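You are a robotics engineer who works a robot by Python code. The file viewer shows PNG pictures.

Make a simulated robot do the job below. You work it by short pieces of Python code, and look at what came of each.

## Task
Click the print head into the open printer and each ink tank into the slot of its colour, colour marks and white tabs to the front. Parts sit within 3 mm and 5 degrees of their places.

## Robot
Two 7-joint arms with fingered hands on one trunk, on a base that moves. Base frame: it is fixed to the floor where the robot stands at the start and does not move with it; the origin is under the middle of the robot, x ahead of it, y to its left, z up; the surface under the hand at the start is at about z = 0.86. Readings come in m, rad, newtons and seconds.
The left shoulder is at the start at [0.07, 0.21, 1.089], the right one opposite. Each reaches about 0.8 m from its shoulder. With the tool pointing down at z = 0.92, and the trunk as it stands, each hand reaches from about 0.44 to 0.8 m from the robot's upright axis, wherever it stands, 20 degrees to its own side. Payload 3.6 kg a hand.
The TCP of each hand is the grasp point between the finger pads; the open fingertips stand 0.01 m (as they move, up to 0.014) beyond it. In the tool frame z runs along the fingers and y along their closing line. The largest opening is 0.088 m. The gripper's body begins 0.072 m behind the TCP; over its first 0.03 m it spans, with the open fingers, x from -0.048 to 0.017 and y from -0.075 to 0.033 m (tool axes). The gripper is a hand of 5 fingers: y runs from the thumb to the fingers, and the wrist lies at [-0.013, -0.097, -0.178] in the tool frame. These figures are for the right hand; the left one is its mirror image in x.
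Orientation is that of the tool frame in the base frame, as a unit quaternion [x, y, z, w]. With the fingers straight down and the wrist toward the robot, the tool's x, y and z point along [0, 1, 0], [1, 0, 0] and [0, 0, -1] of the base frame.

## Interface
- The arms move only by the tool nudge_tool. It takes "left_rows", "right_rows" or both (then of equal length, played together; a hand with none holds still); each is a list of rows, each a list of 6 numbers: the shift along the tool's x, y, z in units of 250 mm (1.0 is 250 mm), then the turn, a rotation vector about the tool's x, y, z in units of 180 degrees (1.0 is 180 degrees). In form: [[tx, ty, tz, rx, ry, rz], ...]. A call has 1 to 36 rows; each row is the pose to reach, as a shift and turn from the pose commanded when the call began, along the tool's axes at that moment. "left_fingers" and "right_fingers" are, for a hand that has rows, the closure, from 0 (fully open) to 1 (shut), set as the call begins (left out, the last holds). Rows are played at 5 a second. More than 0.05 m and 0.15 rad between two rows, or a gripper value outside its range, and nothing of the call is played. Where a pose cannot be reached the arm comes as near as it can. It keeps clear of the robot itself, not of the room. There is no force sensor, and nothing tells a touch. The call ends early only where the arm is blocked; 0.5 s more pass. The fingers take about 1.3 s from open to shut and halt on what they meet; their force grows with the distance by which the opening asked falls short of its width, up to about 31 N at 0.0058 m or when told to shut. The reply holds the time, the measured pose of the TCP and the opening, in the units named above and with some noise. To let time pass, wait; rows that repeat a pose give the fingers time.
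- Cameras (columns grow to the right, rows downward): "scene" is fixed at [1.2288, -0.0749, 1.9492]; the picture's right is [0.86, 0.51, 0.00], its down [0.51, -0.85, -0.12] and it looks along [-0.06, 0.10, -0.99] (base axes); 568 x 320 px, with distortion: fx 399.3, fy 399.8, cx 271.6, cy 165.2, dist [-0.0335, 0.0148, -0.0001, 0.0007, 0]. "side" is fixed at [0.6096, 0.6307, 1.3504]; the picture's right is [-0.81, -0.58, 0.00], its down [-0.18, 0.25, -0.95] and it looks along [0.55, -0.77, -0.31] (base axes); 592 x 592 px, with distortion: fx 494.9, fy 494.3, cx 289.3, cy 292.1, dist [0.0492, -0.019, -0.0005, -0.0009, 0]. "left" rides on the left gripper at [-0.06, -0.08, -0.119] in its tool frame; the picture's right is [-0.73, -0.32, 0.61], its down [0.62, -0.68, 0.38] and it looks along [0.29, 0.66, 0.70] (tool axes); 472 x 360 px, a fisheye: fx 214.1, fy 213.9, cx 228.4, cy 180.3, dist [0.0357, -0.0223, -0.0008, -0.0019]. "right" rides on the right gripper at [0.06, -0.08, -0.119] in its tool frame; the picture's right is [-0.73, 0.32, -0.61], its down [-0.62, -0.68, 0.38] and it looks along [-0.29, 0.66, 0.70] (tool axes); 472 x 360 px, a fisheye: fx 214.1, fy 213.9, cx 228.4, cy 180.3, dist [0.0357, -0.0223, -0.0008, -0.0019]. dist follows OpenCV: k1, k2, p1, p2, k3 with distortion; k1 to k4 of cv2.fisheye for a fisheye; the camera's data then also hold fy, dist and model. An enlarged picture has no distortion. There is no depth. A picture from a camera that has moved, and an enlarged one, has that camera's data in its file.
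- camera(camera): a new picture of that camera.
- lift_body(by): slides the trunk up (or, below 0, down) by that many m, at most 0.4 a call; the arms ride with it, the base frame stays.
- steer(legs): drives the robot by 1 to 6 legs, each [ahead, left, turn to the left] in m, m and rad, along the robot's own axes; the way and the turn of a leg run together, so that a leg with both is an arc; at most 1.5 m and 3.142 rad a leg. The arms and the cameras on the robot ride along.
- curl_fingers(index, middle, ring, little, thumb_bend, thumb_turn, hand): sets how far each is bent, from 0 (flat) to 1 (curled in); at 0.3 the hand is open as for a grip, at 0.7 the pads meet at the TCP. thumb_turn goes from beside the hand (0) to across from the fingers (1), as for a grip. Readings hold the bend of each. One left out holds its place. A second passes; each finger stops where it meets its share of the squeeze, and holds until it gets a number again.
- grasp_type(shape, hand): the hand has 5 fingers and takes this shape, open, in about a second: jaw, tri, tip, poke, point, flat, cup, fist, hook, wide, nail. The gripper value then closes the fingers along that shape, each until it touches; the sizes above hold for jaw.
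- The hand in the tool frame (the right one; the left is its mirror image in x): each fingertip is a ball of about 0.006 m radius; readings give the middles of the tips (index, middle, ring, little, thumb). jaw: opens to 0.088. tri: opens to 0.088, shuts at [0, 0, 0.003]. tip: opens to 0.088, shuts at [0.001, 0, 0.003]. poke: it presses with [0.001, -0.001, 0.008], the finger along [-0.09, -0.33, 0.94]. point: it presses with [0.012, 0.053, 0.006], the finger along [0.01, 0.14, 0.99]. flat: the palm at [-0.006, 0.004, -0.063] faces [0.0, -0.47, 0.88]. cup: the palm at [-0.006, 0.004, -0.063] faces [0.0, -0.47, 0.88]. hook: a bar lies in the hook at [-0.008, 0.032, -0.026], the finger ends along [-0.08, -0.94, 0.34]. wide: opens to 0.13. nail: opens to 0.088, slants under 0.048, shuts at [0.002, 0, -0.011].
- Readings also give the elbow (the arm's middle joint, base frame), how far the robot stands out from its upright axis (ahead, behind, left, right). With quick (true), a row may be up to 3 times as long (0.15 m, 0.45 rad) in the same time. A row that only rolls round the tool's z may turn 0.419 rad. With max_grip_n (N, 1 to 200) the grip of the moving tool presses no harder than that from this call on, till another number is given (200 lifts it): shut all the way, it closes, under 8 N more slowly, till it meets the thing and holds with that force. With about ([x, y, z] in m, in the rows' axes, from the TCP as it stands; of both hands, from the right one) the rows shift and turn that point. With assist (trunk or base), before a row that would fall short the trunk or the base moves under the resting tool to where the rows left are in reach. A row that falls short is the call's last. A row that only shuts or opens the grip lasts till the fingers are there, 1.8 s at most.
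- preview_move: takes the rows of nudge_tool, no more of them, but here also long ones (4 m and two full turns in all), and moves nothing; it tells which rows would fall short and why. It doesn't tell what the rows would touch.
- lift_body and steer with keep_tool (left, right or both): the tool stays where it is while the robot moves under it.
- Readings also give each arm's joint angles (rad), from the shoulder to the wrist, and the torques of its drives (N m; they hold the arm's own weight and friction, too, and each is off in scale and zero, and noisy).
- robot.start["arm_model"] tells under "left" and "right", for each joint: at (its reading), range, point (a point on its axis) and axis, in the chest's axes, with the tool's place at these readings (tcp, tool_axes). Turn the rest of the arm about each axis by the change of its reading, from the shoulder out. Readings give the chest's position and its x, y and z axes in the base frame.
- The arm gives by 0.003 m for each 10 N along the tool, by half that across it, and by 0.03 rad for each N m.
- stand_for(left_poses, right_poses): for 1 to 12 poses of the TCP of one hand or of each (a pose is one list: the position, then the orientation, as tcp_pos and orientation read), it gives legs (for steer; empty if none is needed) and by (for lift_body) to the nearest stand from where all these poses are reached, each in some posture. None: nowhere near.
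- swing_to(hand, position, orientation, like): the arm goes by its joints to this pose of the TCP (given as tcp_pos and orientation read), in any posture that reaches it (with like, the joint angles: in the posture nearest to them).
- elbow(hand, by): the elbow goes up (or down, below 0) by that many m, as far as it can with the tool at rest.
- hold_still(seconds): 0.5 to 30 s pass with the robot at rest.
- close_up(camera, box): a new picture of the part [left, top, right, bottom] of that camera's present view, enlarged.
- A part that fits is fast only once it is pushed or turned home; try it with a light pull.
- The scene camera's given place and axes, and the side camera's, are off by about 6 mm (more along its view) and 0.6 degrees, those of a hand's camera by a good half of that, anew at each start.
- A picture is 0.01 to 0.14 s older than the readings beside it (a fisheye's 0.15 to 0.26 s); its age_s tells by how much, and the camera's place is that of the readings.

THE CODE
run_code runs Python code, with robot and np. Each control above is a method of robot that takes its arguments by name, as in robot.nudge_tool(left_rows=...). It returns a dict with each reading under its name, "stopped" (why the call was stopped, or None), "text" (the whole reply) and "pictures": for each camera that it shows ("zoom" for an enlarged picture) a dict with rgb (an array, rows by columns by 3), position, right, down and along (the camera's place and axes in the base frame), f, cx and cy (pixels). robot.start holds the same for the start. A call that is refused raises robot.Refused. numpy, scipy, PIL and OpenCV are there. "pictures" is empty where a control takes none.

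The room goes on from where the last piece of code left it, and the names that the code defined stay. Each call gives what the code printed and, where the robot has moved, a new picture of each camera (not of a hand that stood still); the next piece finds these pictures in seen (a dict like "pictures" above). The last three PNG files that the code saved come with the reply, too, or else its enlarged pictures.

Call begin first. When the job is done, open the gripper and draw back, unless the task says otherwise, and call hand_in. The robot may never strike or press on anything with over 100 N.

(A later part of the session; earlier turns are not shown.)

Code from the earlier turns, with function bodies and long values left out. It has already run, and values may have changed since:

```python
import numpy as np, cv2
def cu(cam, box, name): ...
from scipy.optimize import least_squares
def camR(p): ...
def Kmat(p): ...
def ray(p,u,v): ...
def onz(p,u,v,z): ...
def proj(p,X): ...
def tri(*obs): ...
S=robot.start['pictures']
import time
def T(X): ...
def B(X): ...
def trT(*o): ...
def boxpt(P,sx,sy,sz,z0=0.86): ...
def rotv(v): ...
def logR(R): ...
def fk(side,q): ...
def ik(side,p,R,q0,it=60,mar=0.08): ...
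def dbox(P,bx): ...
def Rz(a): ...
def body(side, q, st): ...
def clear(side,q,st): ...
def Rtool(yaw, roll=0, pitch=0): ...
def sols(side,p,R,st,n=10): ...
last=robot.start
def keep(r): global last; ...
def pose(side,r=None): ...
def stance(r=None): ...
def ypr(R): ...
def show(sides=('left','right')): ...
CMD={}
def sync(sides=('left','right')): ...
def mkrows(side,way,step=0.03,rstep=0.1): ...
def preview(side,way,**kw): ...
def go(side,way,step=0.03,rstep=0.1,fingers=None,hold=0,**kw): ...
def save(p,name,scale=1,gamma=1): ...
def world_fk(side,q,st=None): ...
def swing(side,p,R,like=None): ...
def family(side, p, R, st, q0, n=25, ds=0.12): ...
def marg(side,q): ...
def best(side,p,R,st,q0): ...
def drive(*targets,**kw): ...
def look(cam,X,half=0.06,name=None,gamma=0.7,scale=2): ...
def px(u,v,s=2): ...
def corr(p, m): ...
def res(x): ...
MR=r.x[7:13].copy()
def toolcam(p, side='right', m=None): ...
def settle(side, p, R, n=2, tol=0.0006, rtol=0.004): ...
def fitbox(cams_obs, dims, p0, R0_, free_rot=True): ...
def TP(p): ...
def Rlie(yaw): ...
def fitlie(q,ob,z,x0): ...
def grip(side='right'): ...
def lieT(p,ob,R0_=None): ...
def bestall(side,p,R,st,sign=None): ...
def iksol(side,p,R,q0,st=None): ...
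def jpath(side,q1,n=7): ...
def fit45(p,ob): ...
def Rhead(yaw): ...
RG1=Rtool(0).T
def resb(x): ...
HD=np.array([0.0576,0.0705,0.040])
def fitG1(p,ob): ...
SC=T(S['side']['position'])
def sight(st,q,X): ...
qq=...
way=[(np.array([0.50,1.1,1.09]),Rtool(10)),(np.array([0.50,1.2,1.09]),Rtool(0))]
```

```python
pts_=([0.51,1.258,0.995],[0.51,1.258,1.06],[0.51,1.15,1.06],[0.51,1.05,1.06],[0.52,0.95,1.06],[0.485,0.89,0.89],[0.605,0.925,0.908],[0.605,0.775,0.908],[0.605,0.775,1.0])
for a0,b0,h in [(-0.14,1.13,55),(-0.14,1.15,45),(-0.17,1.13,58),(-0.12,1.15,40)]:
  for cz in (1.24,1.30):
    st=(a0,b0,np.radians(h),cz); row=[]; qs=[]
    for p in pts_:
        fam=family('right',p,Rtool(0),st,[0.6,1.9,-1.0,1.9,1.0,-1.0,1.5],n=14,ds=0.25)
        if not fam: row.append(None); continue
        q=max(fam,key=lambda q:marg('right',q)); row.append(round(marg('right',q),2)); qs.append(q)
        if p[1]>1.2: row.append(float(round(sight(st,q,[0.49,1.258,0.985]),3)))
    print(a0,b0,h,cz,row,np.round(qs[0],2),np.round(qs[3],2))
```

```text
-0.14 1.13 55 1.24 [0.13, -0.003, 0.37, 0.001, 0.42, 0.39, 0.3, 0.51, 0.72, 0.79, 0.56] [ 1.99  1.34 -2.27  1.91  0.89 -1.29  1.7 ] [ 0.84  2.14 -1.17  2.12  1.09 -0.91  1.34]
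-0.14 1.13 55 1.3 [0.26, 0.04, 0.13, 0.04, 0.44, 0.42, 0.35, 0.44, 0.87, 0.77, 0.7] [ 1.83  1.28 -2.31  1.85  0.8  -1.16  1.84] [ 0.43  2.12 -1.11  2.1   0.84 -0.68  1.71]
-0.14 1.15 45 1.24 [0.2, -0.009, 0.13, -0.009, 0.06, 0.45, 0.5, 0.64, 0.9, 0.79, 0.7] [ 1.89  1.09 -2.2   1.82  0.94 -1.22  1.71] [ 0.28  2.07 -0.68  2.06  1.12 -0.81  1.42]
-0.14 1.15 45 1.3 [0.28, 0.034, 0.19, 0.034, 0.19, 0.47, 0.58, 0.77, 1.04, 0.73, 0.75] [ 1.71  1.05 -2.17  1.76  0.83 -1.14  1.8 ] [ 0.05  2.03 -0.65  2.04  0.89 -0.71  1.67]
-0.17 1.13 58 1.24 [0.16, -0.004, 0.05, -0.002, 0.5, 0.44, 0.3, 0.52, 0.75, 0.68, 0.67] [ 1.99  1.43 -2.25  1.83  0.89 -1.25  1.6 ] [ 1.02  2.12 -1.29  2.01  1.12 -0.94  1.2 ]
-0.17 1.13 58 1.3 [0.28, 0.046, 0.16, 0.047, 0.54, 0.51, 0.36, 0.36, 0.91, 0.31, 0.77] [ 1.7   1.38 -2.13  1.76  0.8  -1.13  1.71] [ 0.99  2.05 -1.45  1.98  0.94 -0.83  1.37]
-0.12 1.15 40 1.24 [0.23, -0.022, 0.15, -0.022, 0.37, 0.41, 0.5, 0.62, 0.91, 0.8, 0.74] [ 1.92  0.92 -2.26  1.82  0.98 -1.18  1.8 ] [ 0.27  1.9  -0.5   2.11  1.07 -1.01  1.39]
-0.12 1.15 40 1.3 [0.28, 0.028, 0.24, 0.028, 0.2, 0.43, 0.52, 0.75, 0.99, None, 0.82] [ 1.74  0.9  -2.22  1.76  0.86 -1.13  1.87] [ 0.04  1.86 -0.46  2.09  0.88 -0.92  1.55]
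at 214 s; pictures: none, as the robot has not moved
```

```python
drive((-0.16,1.13,57),keep_tool='right'); 
keep(robot.lift_body(by=0.07,keep_tool='right')); sync(); show()
pp=np.array([0.51,1.0,1.10])
q1,ok=iksol('right',pp,Rtool(0),[1.0,2.1,-1.35,2.0,0.95,-0.9,1.25]); print(q1,ok); jpath('right',q1)
```

```text
t 219.0 stance [-0.159  1.131 57.038  1.312] out [0.288, 0.267, 0.406, 0.708]
left [-0.4391  1.3749  0.5283] ypr [53.4 12.1 25.8] w 0.0878 q [-0.26  0.23 -0.05  0.43  0.26  0.04 -0.22] elbow [-0.384  1.301  1.014] clr 0.071 wall
right [0.5175 0.9819 1.0594] ypr [9.9 0.3 0.1] w 0.0811 q [-0.1   2.29 -1.23  1.89  2.25  0.23  0.36] elbow [0.276 0.966 1.492] clr 0.129 printer
[ 1.0077  2.1984 -1.4511  2.0083  1.0622 -0.7602  1.1982] True
[0.5184 0.9809 1.0617] 0.129 printer [0.28 0.96 1.49]
[0.4991 0.9942 1.0628] 0.127 printer [0.26 0.93 1.49]
[0.4852 1.0017 1.0652] 0.128 printer [0.25 0.9  1.48]
[0.4786 1.0047 1.0686] 0.13 printer [0.23 0.88 1.47]
[0.4808 1.0045 1.0742] 0.135 printer [0.22 0.85 1.45]
[0.4917 1.0027 1.0839] 0.144 printer [0.21 0.83 1.42]
[0.51 1.   1.1 ] 0.15 paper [0.21 0.82 1.4 ]
at 219 s; pictures: scene, left, side
```

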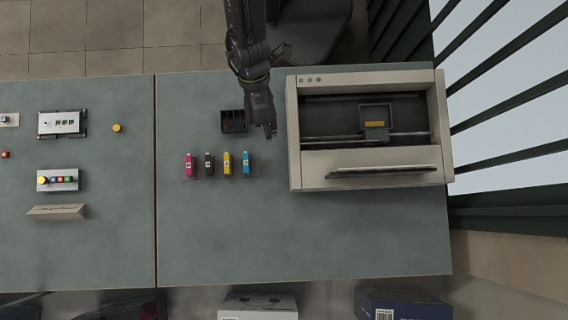

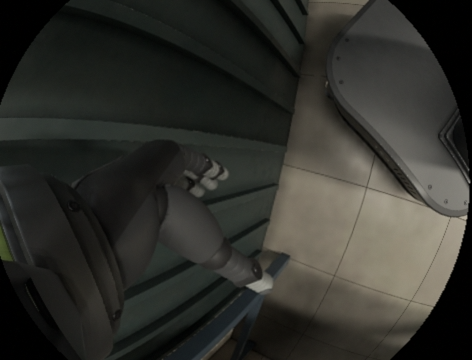

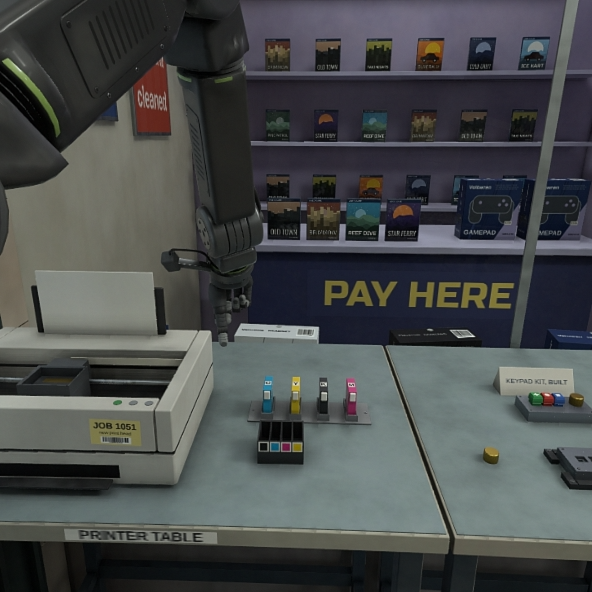

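```python
swing('right',pp,Rtool(0),q1); show(['right'])
CC=np.array([0.510,1.256,0.972])
cv=[]
for i,(p,R) in enumerate([([0.50,1.13,1.07],Rtool(5)),([0.52,1.24,1.10],Rtool(15)),([0.51,1.235,1.035],Rtool(0))]):
    r=preview('right',[(np.array(p),R)])
    if 'short' in r['text'].split('\n')[0]: break
    go('right',[(np.array(p),R)],step=0.02,hold=2); show(['right'])
    cv.append(look('right',CC,0.065,'abc'[i]))
```

```text
t 221.3 stance [-0.159  1.131 57.038  1.311] out [0.292, 0.267, 0.406, 0.695]
right [0.5086 0.9999 1.1011] ypr [0.1 0.2 0.2] w 0.0811 q [ 0.96  2.21 -1.43  2.01  1.08 -0.73  1.21] elbow [0.204 0.824 1.408] clr 0.152 paper
every row is in reach
right fingertips at the last pose, as now bent (base frame): [[1.252, 0.172, 1.065], [1.241, 0.161, 1.065], [1.2, 0.193, 1.116], [1.192, 0.188, 1.121], [1.191, 0.237, 1.066]]
t 223.2 stance [-0.159  1.13  57.032  1.312] out [0.4, 0.267, 0.406, 0.615]
right [0.5019 1.1291 1.0691] ypr [ 4.8 -0.1  0. ] w 0.0811 q [ 0.97  1.88 -1.33  2.06  0.88 -1.    1.44] elbow [0.276 0.868 1.355] clr 0.1 paper
every row is in reach
right fingertips at the last pose, as now bent (base frame): [[1.36, 0.221, 1.094], [1.351, 0.209, 1.094], [1.304, 0.233, 1.145], [1.298, 0.227, 1.15], [1.288, 0.275, 1.096]]
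t 224.9 stance [-0.159  1.131 57.032  1.31 ] out [0.508, 0.267, 0.406, 0.577]
right [0.521  1.2388 1.0991] ypr [14.7 -0.1 -0.2] w 0.0811 q [ 1.02  1.58 -1.13  1.9   0.94 -1.18  1.21] elbow [0.325 0.931 1.31 ] clr 0.092 paper
every row is in reach
right fingertips at the last pose, as now bent (base frame): [[1.343, 0.218, 1.029], [1.331, 0.208, 1.029], [1.292, 0.244, 1.08], [1.284, 0.24, 1.085], [1.288, 0.289, 1.031]]
t 226.2 stance [-0.159  1.131 57.038  1.31 ] out [0.491, 0.267, 0.406, 0.577]
right [0.5117 1.2335 1.032 ] ypr [-0.1 -0.1 -0.2] w 0.0811 q [ 0.92  1.49 -1.2   1.88  0.76 -1.26  1.59] elbow [0.334 0.95  1.291] clr 0.085 paper
at 226 s; pictures: scene, right, side, a.png, b.png, c.png
```

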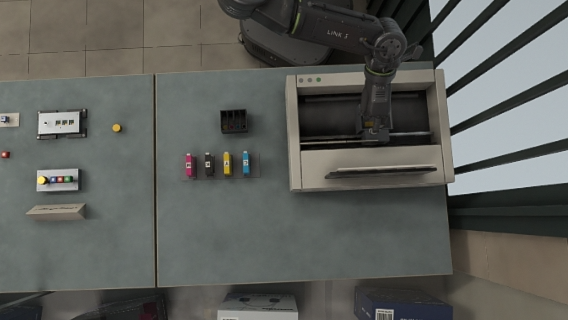

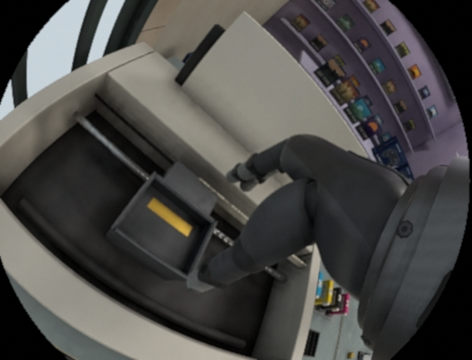

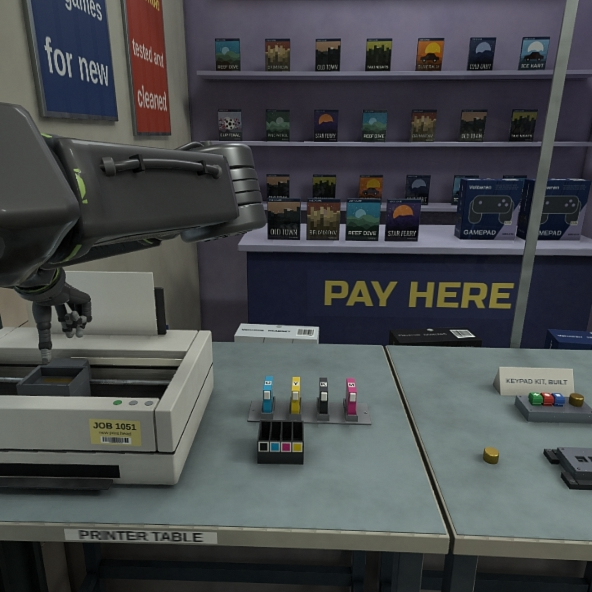

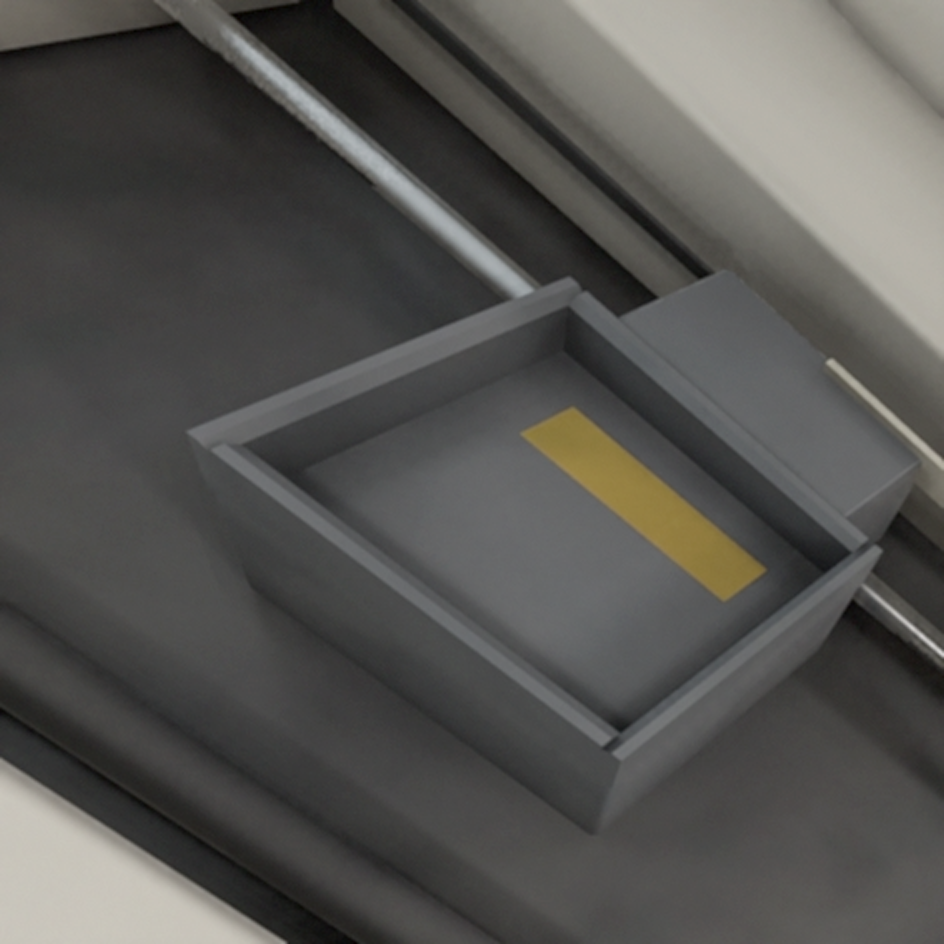

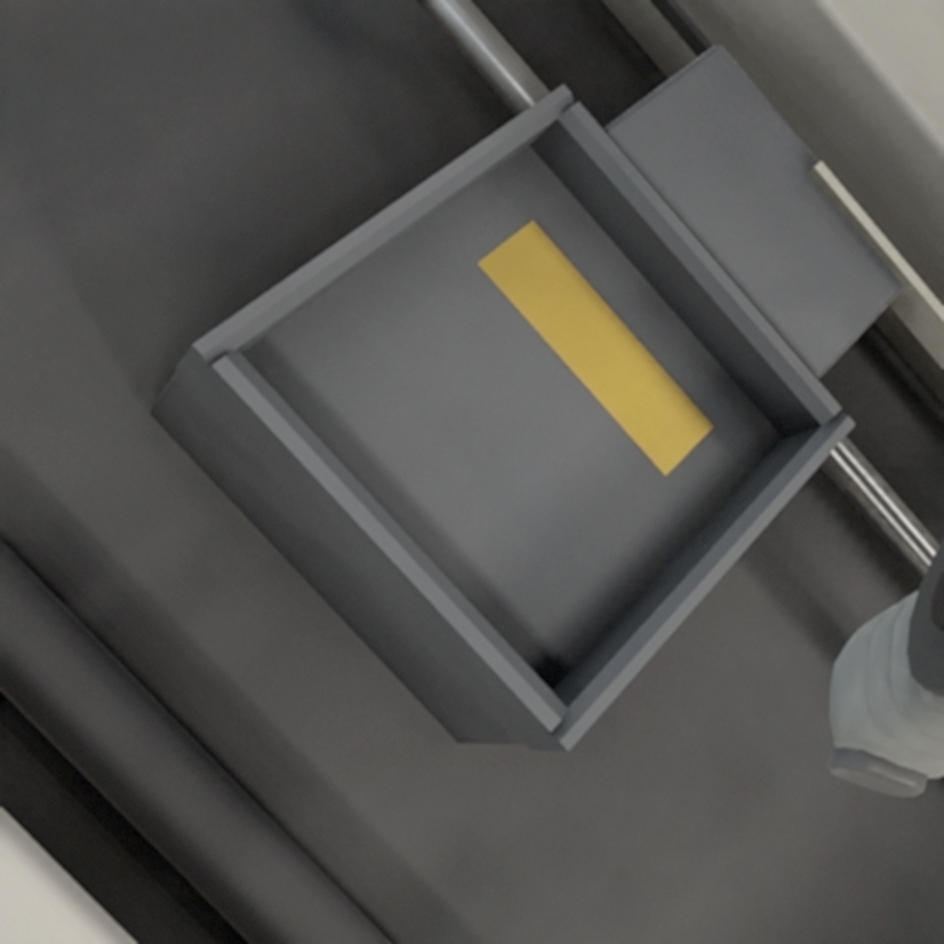

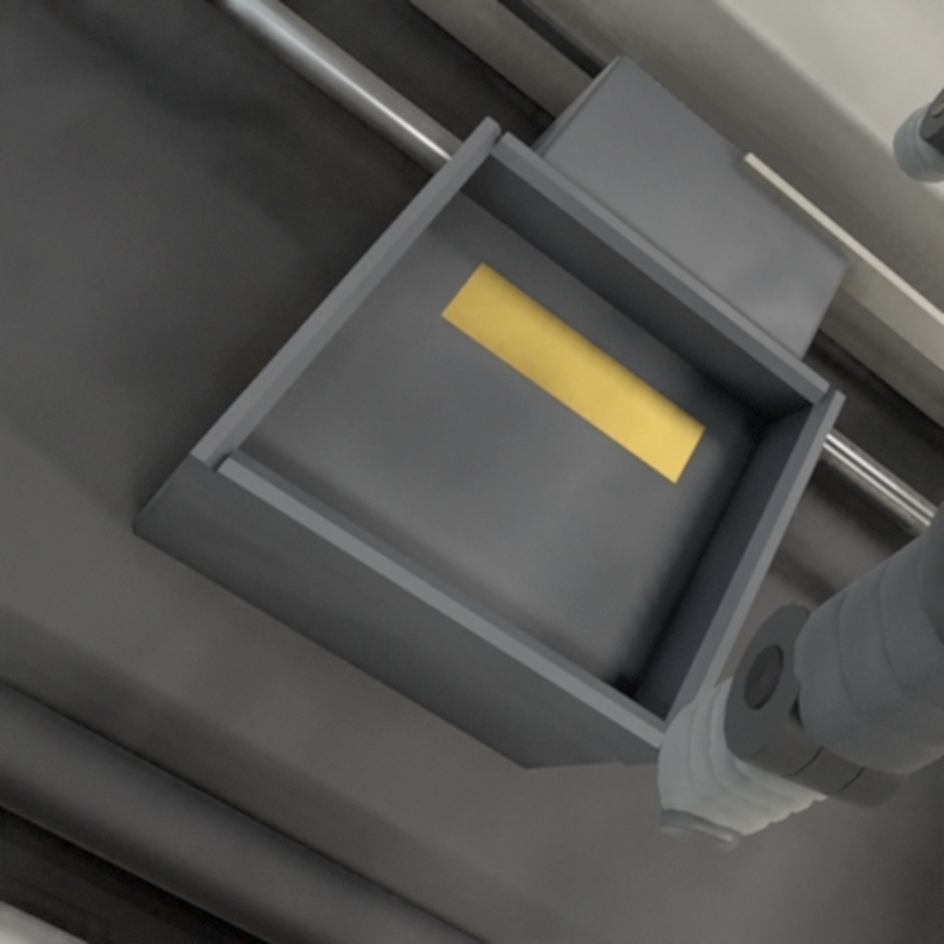

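```python
def carpt(P,k):
    a,b,yaw,dx,dy,zt,gx0,gx1,gy,zf,ix,iy=P
    L={'FL':(-dx/2,dy/2,zt),'BL':(dx/2,dy/2,zt),'BR':(dx/2,-dy/2,zt),'FR':(-dx/2,-dy/2,zt),
       'gFL':(gx0,gy,zf),'gBL':(gx1,gy,zf),'gBR':(gx1,-gy,zf),'gFR':(gx0,-gy,zf),'iBL':(ix,iy,zf)}[k]
    return np.array([a,b,0])+Rz(yaw)@L
cob=[(cv[0],dict(FL=(187,432),BL=(570,277),BR=(882,550),FR=(620,759),gFL=(521,433),gBL=(573,406),gBR=(766,570),gFR=(725,601),iBL=(565,350))),
(cv[1],dict(FL=(191,347),BL=(564,84),BR=(855,423),FR=(568,750),gFL=(477,264),gBL=(533,220),gBR=(713,428),gFR=(667,476),iBL=(530,145))),
(cv[2],dict(FL=(190,454),BL=(489,116),BR=(845,396),gFL=(441,315),gBL=(482,263),gBR=(705,429),gFR=(676,483),iBL=(460,190)))]
def resc(x):
    P=x[:12]; m=x[12:18]; out=[]
    for i,(p,ob) in enumerate(cob):
        e=x[18+6*i:24+6*i]; q=TP(corr(corr(p,m),e))
        for k,uv in ob.items(): out+=list((proj(q,carpt(P,k))[0]-px(*uv))/0.6)
        out+=list(e[:3]/0.0007)+list(e[3:]/0.002)
    out+=list((m-MR)[:3]/0.001)+list((m-MR)[3:]/0.003)
    return np.array(out)
r=least_squares(resc,np.r_[0.51,1.256,0,0.066,0.08,0.977,0.01,0.022,0.025,0.959,0.029,0.036,MR,np.zeros(18)],x_scale=0.001)
CP=r.x[:12].copy(); print(CP,np.degrees(CP[2]),r.x[12:18],r.x[18:].reshape(3,6),np.round(r.fun,1),sep='\n')
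MR2=r.x[12:18].copy()
go('right',[(np.array([0.50,1.05,1.08]),Rtool(0)),(np.array([0.485,0.89,1.03]),Rtool(0))]); show(['right'])
HS=np.array([0.485,0.889,0.882])
sc1=look('scene',CC,0.05,'a'); sd1=look('side',CC,0.06,'b',scale=1.5); sd2=look('side',HS,0.06,'c',scale=1.5)
```

```text
[ 0.5077  1.2567 -0.004   0.0668  0.0798  0.9803  0.009   0.0208  0.0249  0.9628  0.0295  0.0357]
-0.23153052059754656
[-0.0021  0.0013  0.0006  0.0073  0.0049  0.0012]
[[ 0.0004  0.0003 -0.0002 -0.0016  0.0005  0.0008]
 [ 0.0001  0.0011  0.0011 -0.0046  0.0015  0.0021]
 [-0.0005 -0.0012 -0.0012  0.0053 -0.0022 -0.0036]]
[-0.3 -0.6  0.8  0.3  0.2  0.2  0.   0.3 -0.7 -0.4 -0.2  0.2  0.6 -0.3 -0.6 -0.2  0.5  0.6  0.5  0.4 -0.2 -0.8  0.3  0.4  1.  -2.   0.   0.9 -0.1
  0.1 -0.4  0.6  0.4 -0.6 -0.8  1.   0.  -0.2 -0.9  0.   0.6  1.1  0.1  1.6  1.6 -2.3  0.7  1.   0.3  1.7 -0.8  0.2  0.6 -0.7  0.1  0.  -0.3  0.1
  0.7 -1.   0.6 -0.4 -1.4 -1.2 -0.7 -1.7 -1.7  2.6 -1.1 -1.8 -0.2  0.5 -0.4 -0.7 -0.1 -0.6]
t 229.7 stance [-0.161  1.13  57.038  1.312] out [0.267, 0.267, 0.406, 0.735]
right [0.4863 0.8893 1.0292] ypr [-0.1 -0.1 -0.2] w 0.0811 q [ 0.94  2.27 -1.81  1.87  0.82 -0.31  1.34] elbow [0.185 0.811 1.411] clr 0.158 printer
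at 230 s; pictures: scene, right, side, a.png, b.png, c.png
```

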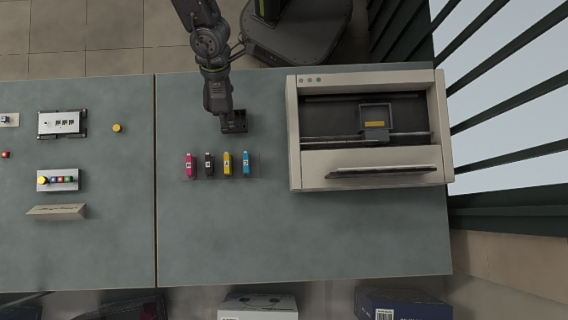

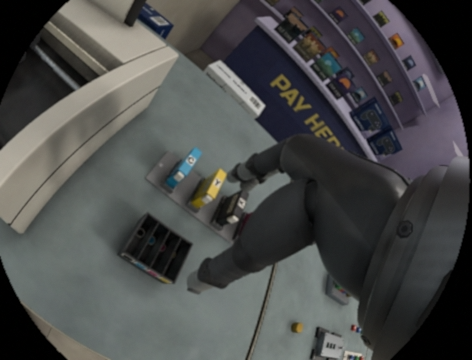

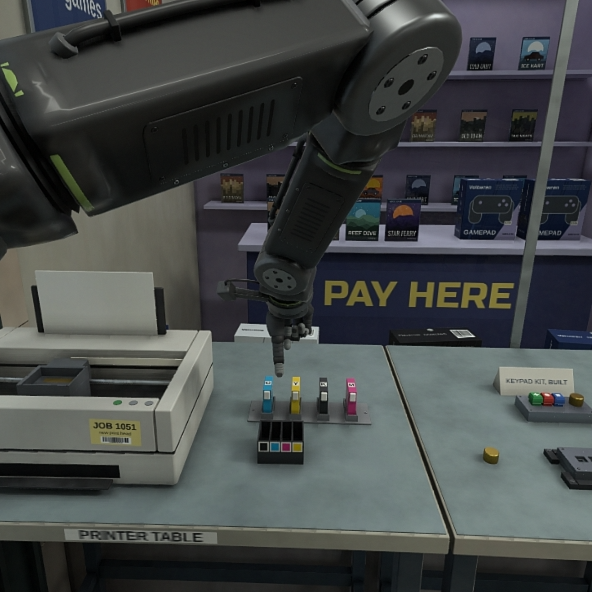

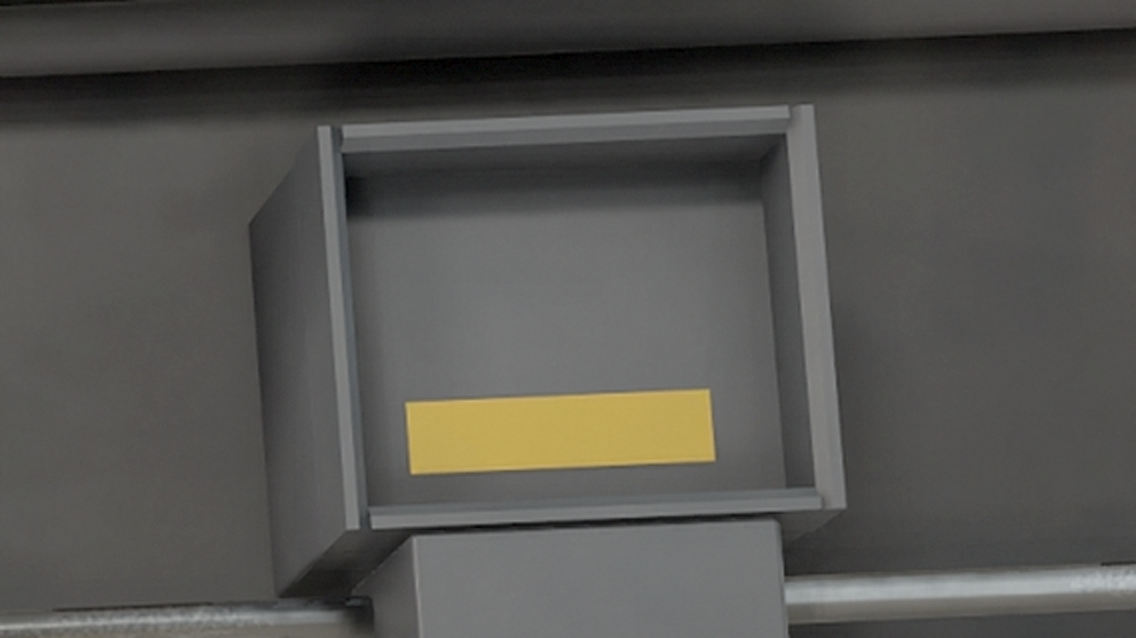

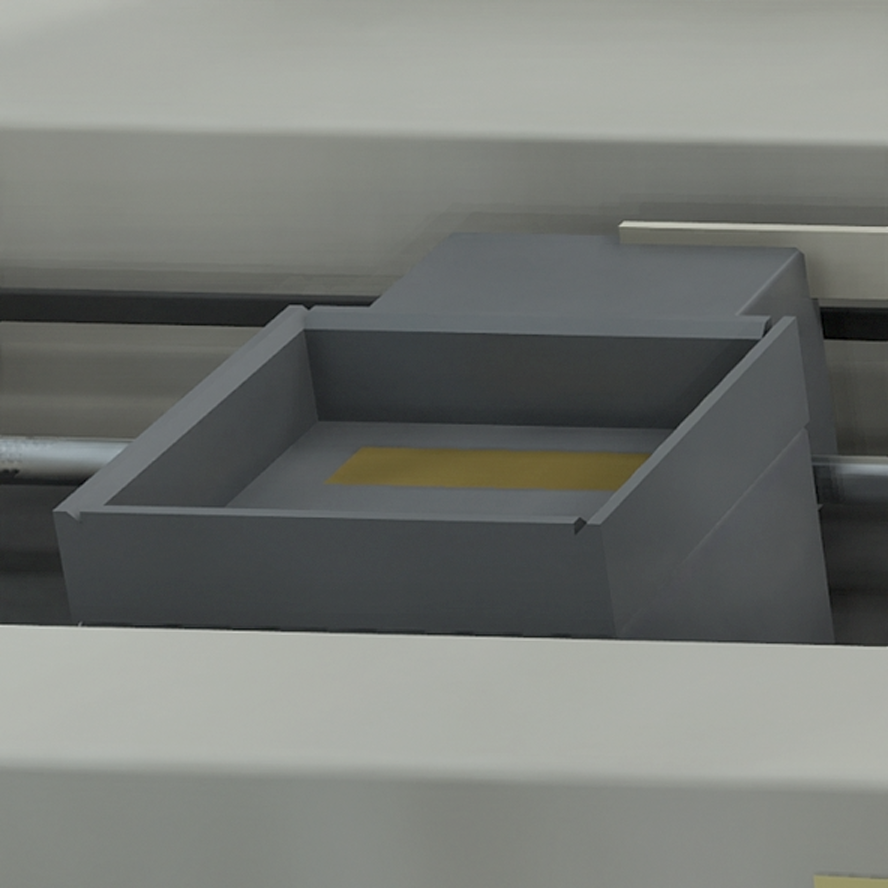

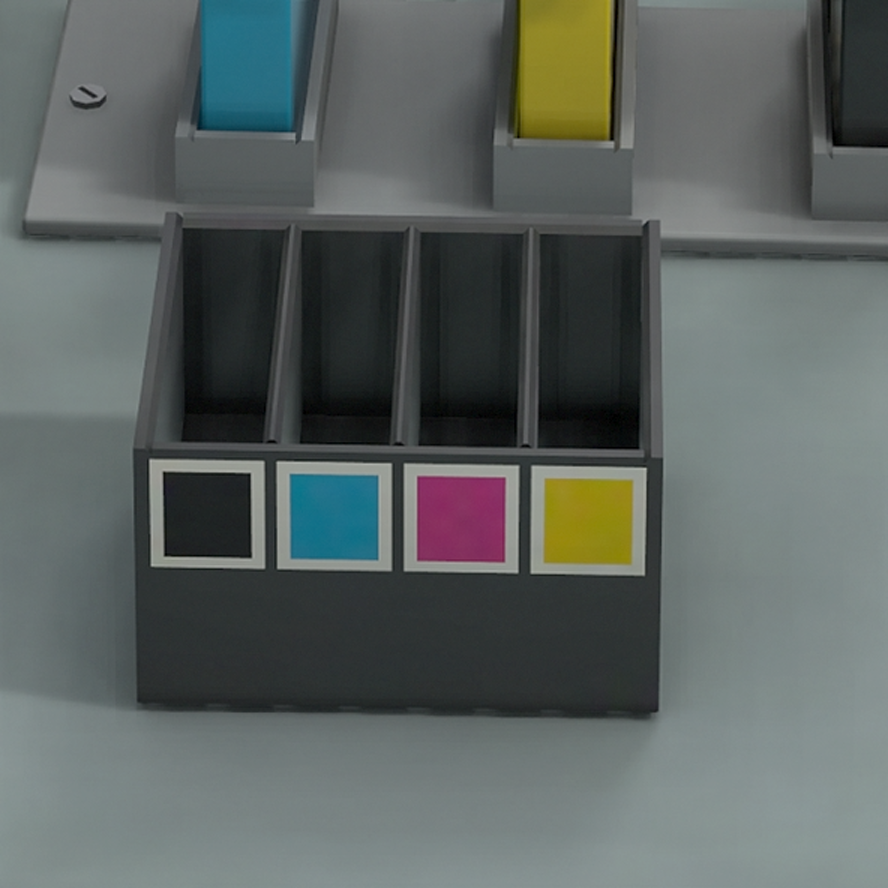

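```python
fob=[(sc1,2,dict(FR=(317,127),FL=(813,104),BL=(846,508),BR=(346,529),gFR=(405,403),gFL=(709,389),gBL=(716,461),gBR=(411,475))),
     (sd1,1.5,dict(FL=(53,512),FR=(601,525),BR=(795,317),BL=(290,305),gFL=(323,483),gBL=(361,448),iBL=(318,420)))]
def resc2(x):
    out=list(resc(x[:36]))
    for i,(p,s,ob) in enumerate(fob):
        e=x[36+6*i:42+6*i]; q=TP(corr(p,e))
        for k,uv in ob.items(): out+=list((proj(q,carpt(x[:12],k))[0]-px(*uv,s))/0.6)
        out+=list(e[:3]/[0.004,0.004,0.007])+list(e[3:]/0.007)
    return np.array(out)
r2=least_squares(resc2,np.r_[r.x,np.zeros(12)],x_scale=0.001)
CP=r2.x[:12].copy(); MS={'scene':r2.x[36:42].copy(),'side':r2.x[42:48].copy()}; MR2=r2.x[12:18].copy()
print(CP,np.degrees(CP[2]),MR2,MS,np.round(r2.fun[-42:],1),sep='\n')
go('right',[(np.array([0.485,0.889,0.955]),Rtool(0))],step=0.015,hold=2,fingers=0.1); show(['right'])
P,R=pose('right'); h27=look('right',P+R@[0,0,0.07],0.06,'a')
```

```text
[ 0.5074  1.2563 -0.0015  0.0668  0.08    0.9796  0.0091  0.0209  0.0249  0.962   0.0295  0.0359]
-0.08643263935183339
[-0.0018  0.0017  0.0008  0.0071  0.0029 -0.001 ]
{'scene': array([ 0.0026,  0.0004, -0.0037,  0.0045, -0.0032,  0.0017]), 'side': array([-0.0046, -0.0003, -0.0033,  0.0032,  0.0067, -0.0049])}
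[ 0.5 -1.4 -0.7 -0.4 -0.1  0.4  1.1  1.4  0.2  0.3  0.3  0.7 -0.8 -0.3 -0.4 -0.7  0.6  0.1 -0.5  0.6 -0.5  0.2  0.1  0.1 -0.7 -0.1  0.5 -0.2 -0.5
  0.7 -0.6  0.8  0.  -0.9  1.2 -0.4 -1.1 -0.1 -0.5  0.5  1.  -0.7]
t 231.5 stance [-0.16   1.13  57.038  1.312] out [0.267, 0.267, 0.406, 0.735]
right [0.4851 0.8887 0.9532] ypr [-0.1 -0.1 -0.2] w 0.0811 q [ 1.28  2.17 -2.12  1.75  0.56 -0.35  1.44] elbow [0.196 0.805 1.34 ] clr 0.096 printer
at 231 s; pictures: scene, right, side, a.png
```

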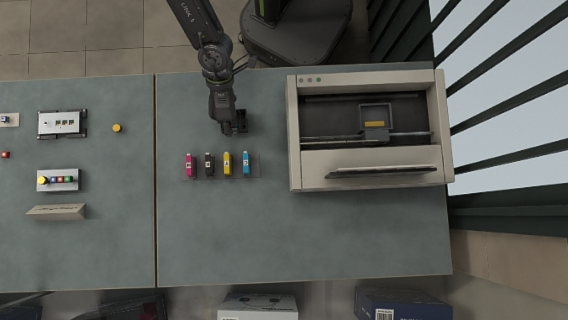

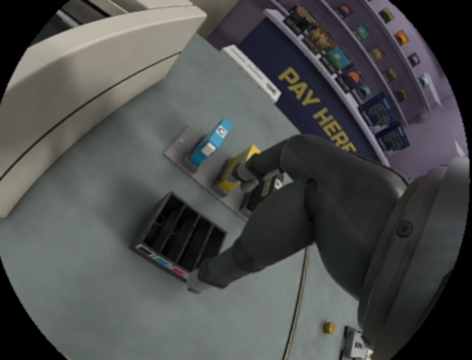

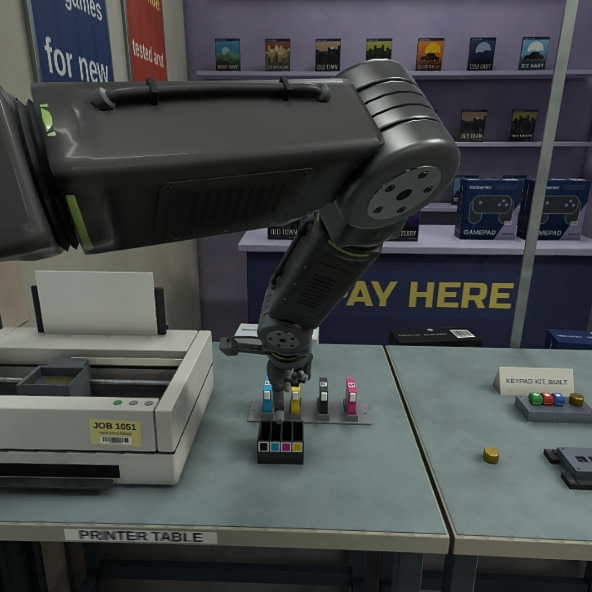

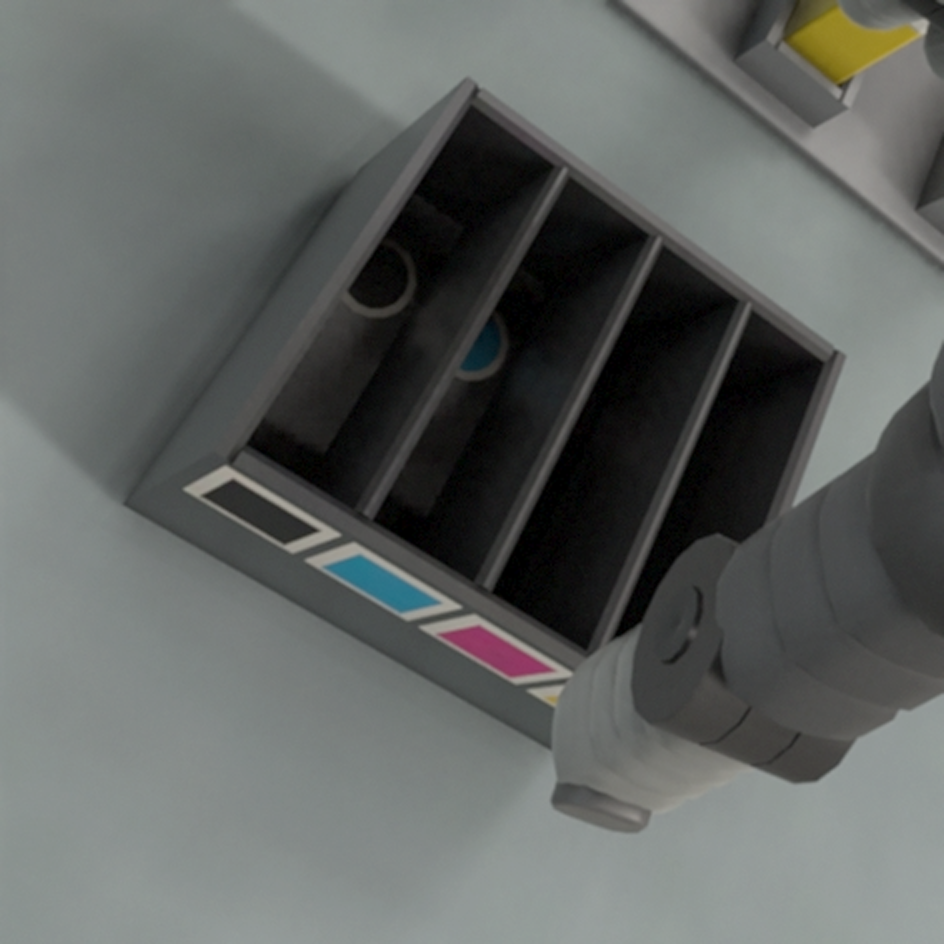

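```python
ob27=[((-1,1,1),(226,460)),((1,1,1),(468,77)),((1,-1,1),(845,356)),((-1,1,0),(125,503)),((1,1,0),(353,178))]
p_,e_,r_=fitbox([(toolcam(h27,'right',MR),ob27)],HD,[0,0,0.09],RG1); print(p_,e_,r_)
c,Rc=CMD['right']; Rg=Rc@rotv(np.radians([0,0,e_[2]]))
tgt=c+Rc@(p_+[-0.001,0.0015,0]); tgt[2]=0.8925; print(tgt,ypr(Rg))
go('right',[([tgt[0],tgt[1],0.925],Rg),(tgt,Rg)],step=0.008,hold=1); show(['right'])
go('right',[CMD['right']],fingers=0.27,hold=4,max_grip_n=12); grip()
go('right',[CMD['right']],fingers=1.0,hold=6,max_grip_n=12); grip()
go('right',[(tgt+[0,0,0.012],Rg)],step=0.004,hold=5); grip()
P,R=pose('right'); h28=look('right',P+R@[0,0,0.008],0.065,'a'); sd3=look('side',P,0.06,'b',scale=1.5)
```

```text
[ 0.0016 -0.0037  0.0918] [ 0.756   0.9607 -1.5293] [-0.7 -1.8  1.1  1.8 -1.8 -0.8 -0.4  3.8  2.1 -3.3]
[0.4828 0.8896 0.8925] [1.5293 0.     0.    ]
t 233.7 stance [-0.16   1.13  57.038  1.312] out [0.267, 0.267, 0.406, 0.733]
right [0.4836 0.8892 0.892 ] ypr [ 1.5 -0.2 -0.3] w 0.0811 q [ 1.59  2.12 -2.42  1.61  0.4  -0.32  1.49] elbow [0.202 0.806 1.284] clr 0.062 printer
w 0.0595 [[0.007, 0.0416, 0.0039], [-0.0067, 0.0347, 0.0037], [0.0002, -0.0341, 0.0029]]
w 0.0542 [[0.0067, 0.0349, 0.005], [-0.007, 0.0339, 0.0033], [0.0001, -0.031, 0.0029]]
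w 0.0525 [[0.0067, 0.0349, 0.005], [-0.007, 0.0339, 0.0033], [-0.0016, -0.031, 0.0022]]
at 240 s; pictures: scene, right, side, a.png, b.png
```

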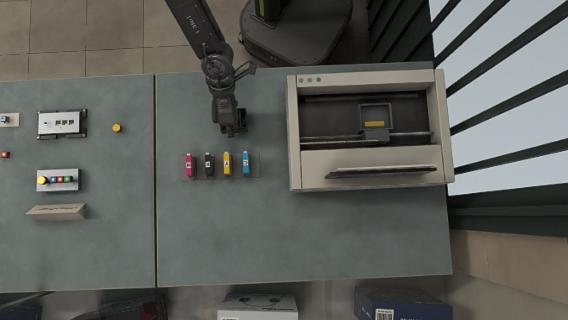

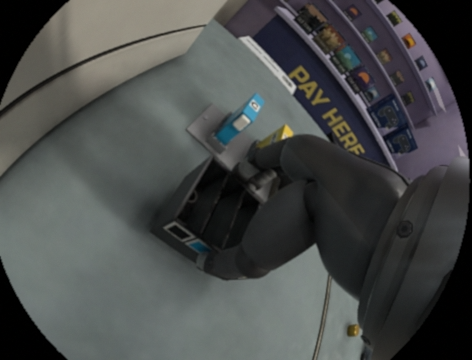

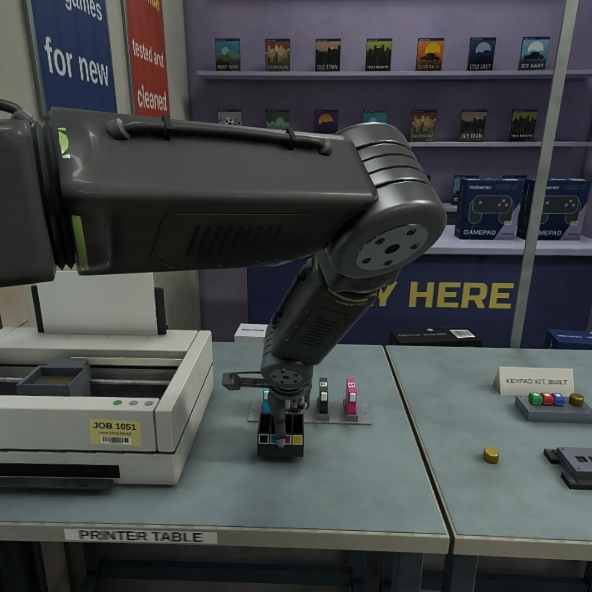

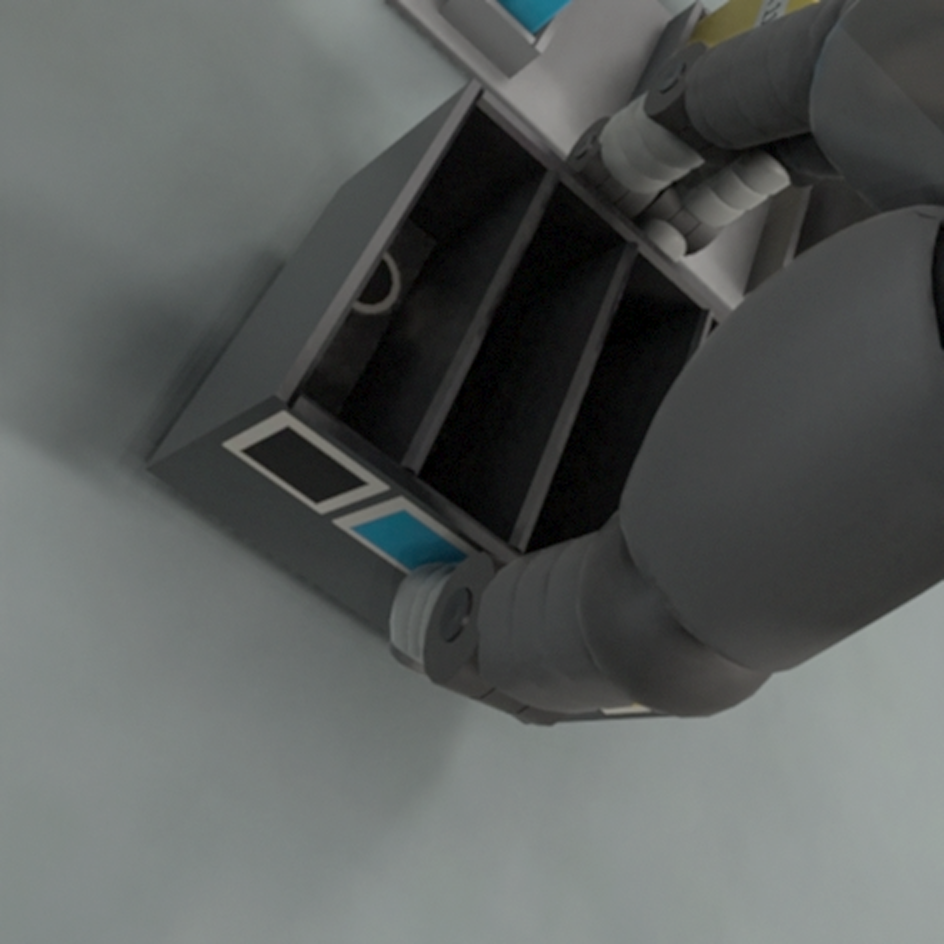

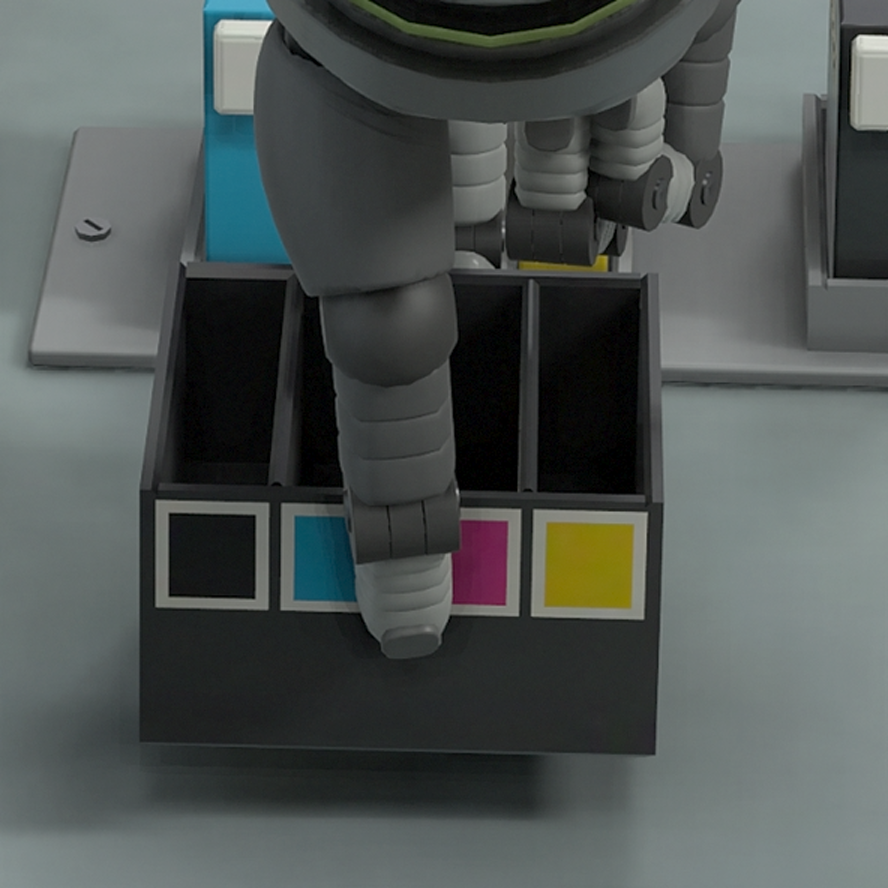

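```python
fitG1(h28,[((-1,1,1),(277,398)),((1,1,1),(473,78)),((-1,1,0),(147,465)),((1,1,0),(339,187))])
go('right',[(np.array([0.485,0.89,1.035]),Rtool(0))],step=0.012); grip(); show(['right'])
if last['right_gripper_width']>0.045:
    way=[(np.array([0.505,1.256,1.035]),Rtool(0))]
    r=preview('right',way,step=0.014)
    P,R=pose('right'); h29=look('right',P+R@[0,0,0.008],0.065,'a')
```

```text
(array([0.0026, 0.0006, 0.0286]), array([-0.6524,  1.5737, -0.2042]), array([ 0. , -0.7, -0.2,  1. , -0.1,  1. ,  0.4, -1.4]))
w 0.0523 [[0.0067, 0.0349, 0.005], [-0.0085, 0.0341, 0.0031], [0.0002, -0.0307, 0.0029]]
t 242.3 stance [-0.16   1.13  57.038  1.312] out [0.267, 0.267, 0.406, 0.733]
right [0.4884 0.8908 1.0349] ypr [ 0.1 -0.2  0.1] w 0.0523 q [ 0.89  2.27 -1.78  1.88  0.84 -0.3   1.34] elbow [0.191 0.82  1.418] clr 0.162 printer
every row is in reach
right fingertips at the last pose, as now bent (base frame): [[1.353, 0.241, 1.029], [1.34, 0.233, 1.03], [1.308, 0.258, 1.088], [1.3, 0.253, 1.092], [1.311, 0.292, 1.031]]
at 242 s; pictures: scene, right, side, a.png
```

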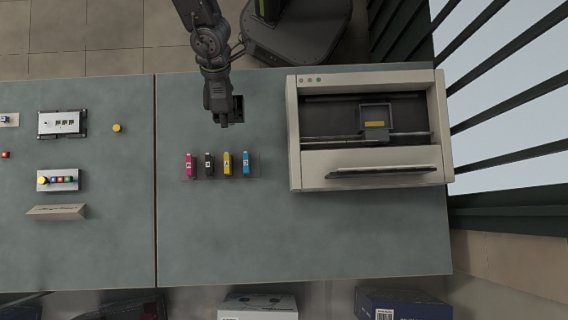

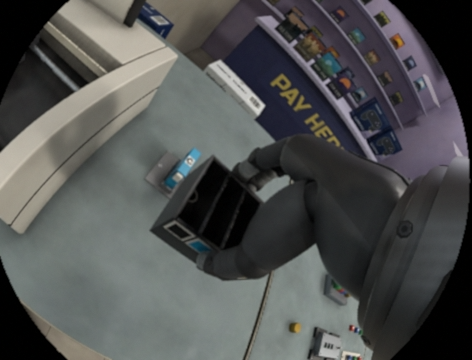

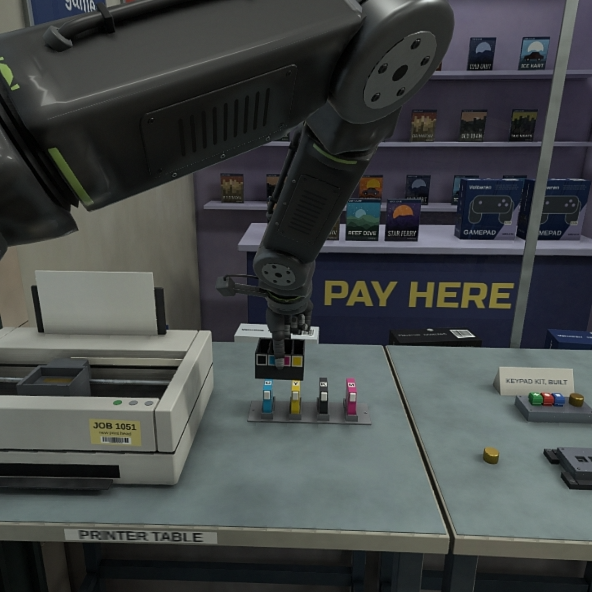

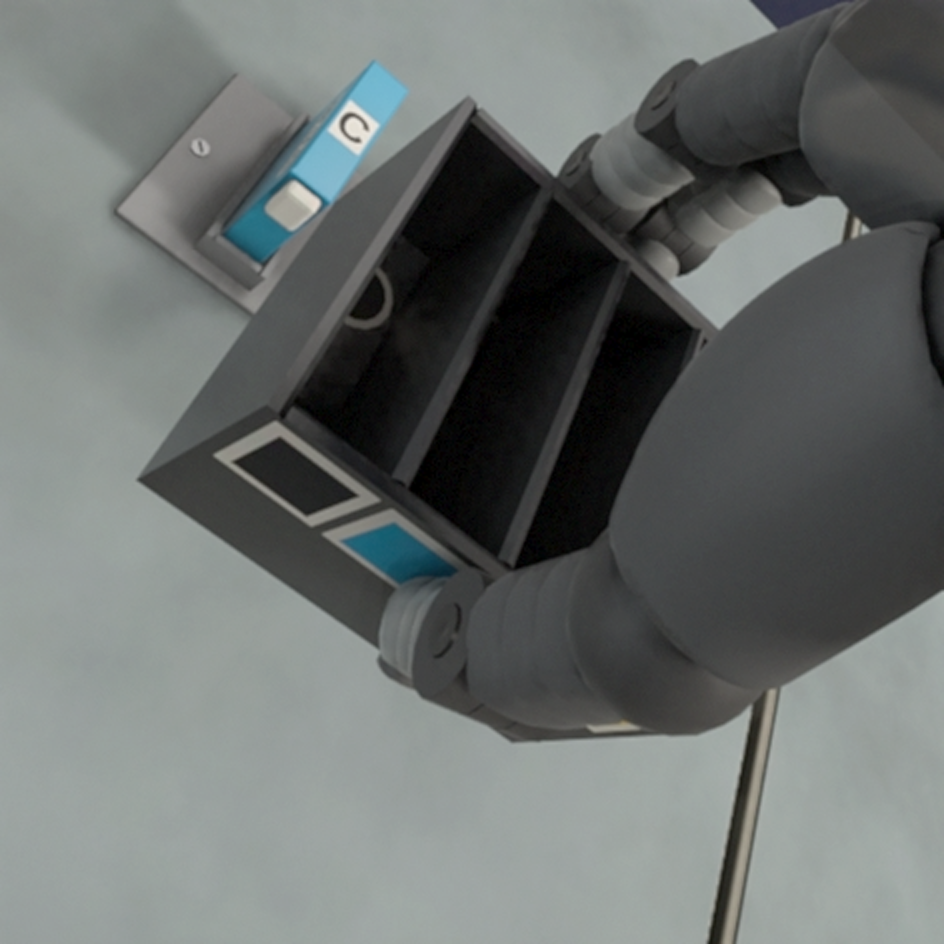

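```python
fitG1(h29,[((-1,1,1),(268,408)),((1,1,1),(467,95)),((-1,1,0),(138,480)),((-1,-1,0),(513,741))])
go('right',[(np.array([0.505,1.254,1.035]),Rtool(0))],step=0.014); grip()
if last['right_gripper_width']>0.045:
    go('right',[(np.array([0.506,1.254,1.017]),Rtool(0))],step=0.006,hold=2); grip(); show(['right'])
    V1=look('right',CC+[0,0,0.025],0.07,'a'); V2=look('scene',CC+[0,0,0.025],0.06,'b'); V3=look('side',CC+[0,0,0.025],0.06,'c',scale=1.5)
```

```text
(array([ 0.0023, -0.0004,  0.0271]), array([-0.3716,  1.0139,  0.7921]), array([-0.3, -0.4,  0.6,  0.1, -0.1,  0.9, -0.2, -0.5]))
w 0.0516 [[0.0069, 0.0339, 0.0041], [-0.0059, 0.0341, 0.0034], [0.0002, -0.0307, 0.0029]]
w 0.0516 [[0.0069, 0.0339, 0.0041], [-0.0059, 0.0341, 0.0034], [0.0002, -0.0307, 0.0029]]
t 250.3 stance [-0.159  1.131 57.038  1.31 ] out [0.505, 0.267, 0.406, 0.573]
right [0.5096 1.2522 1.016 ] ypr [-0.1 -0.2  0.1] w 0.0516 q [ 1.05  1.42 -1.36  1.84  0.74 -1.27  1.63] elbow [0.34  0.967 1.282] clr 0.069 printer
at 250 s; pictures: scene, right, side, a.png, b.png, c.png
```

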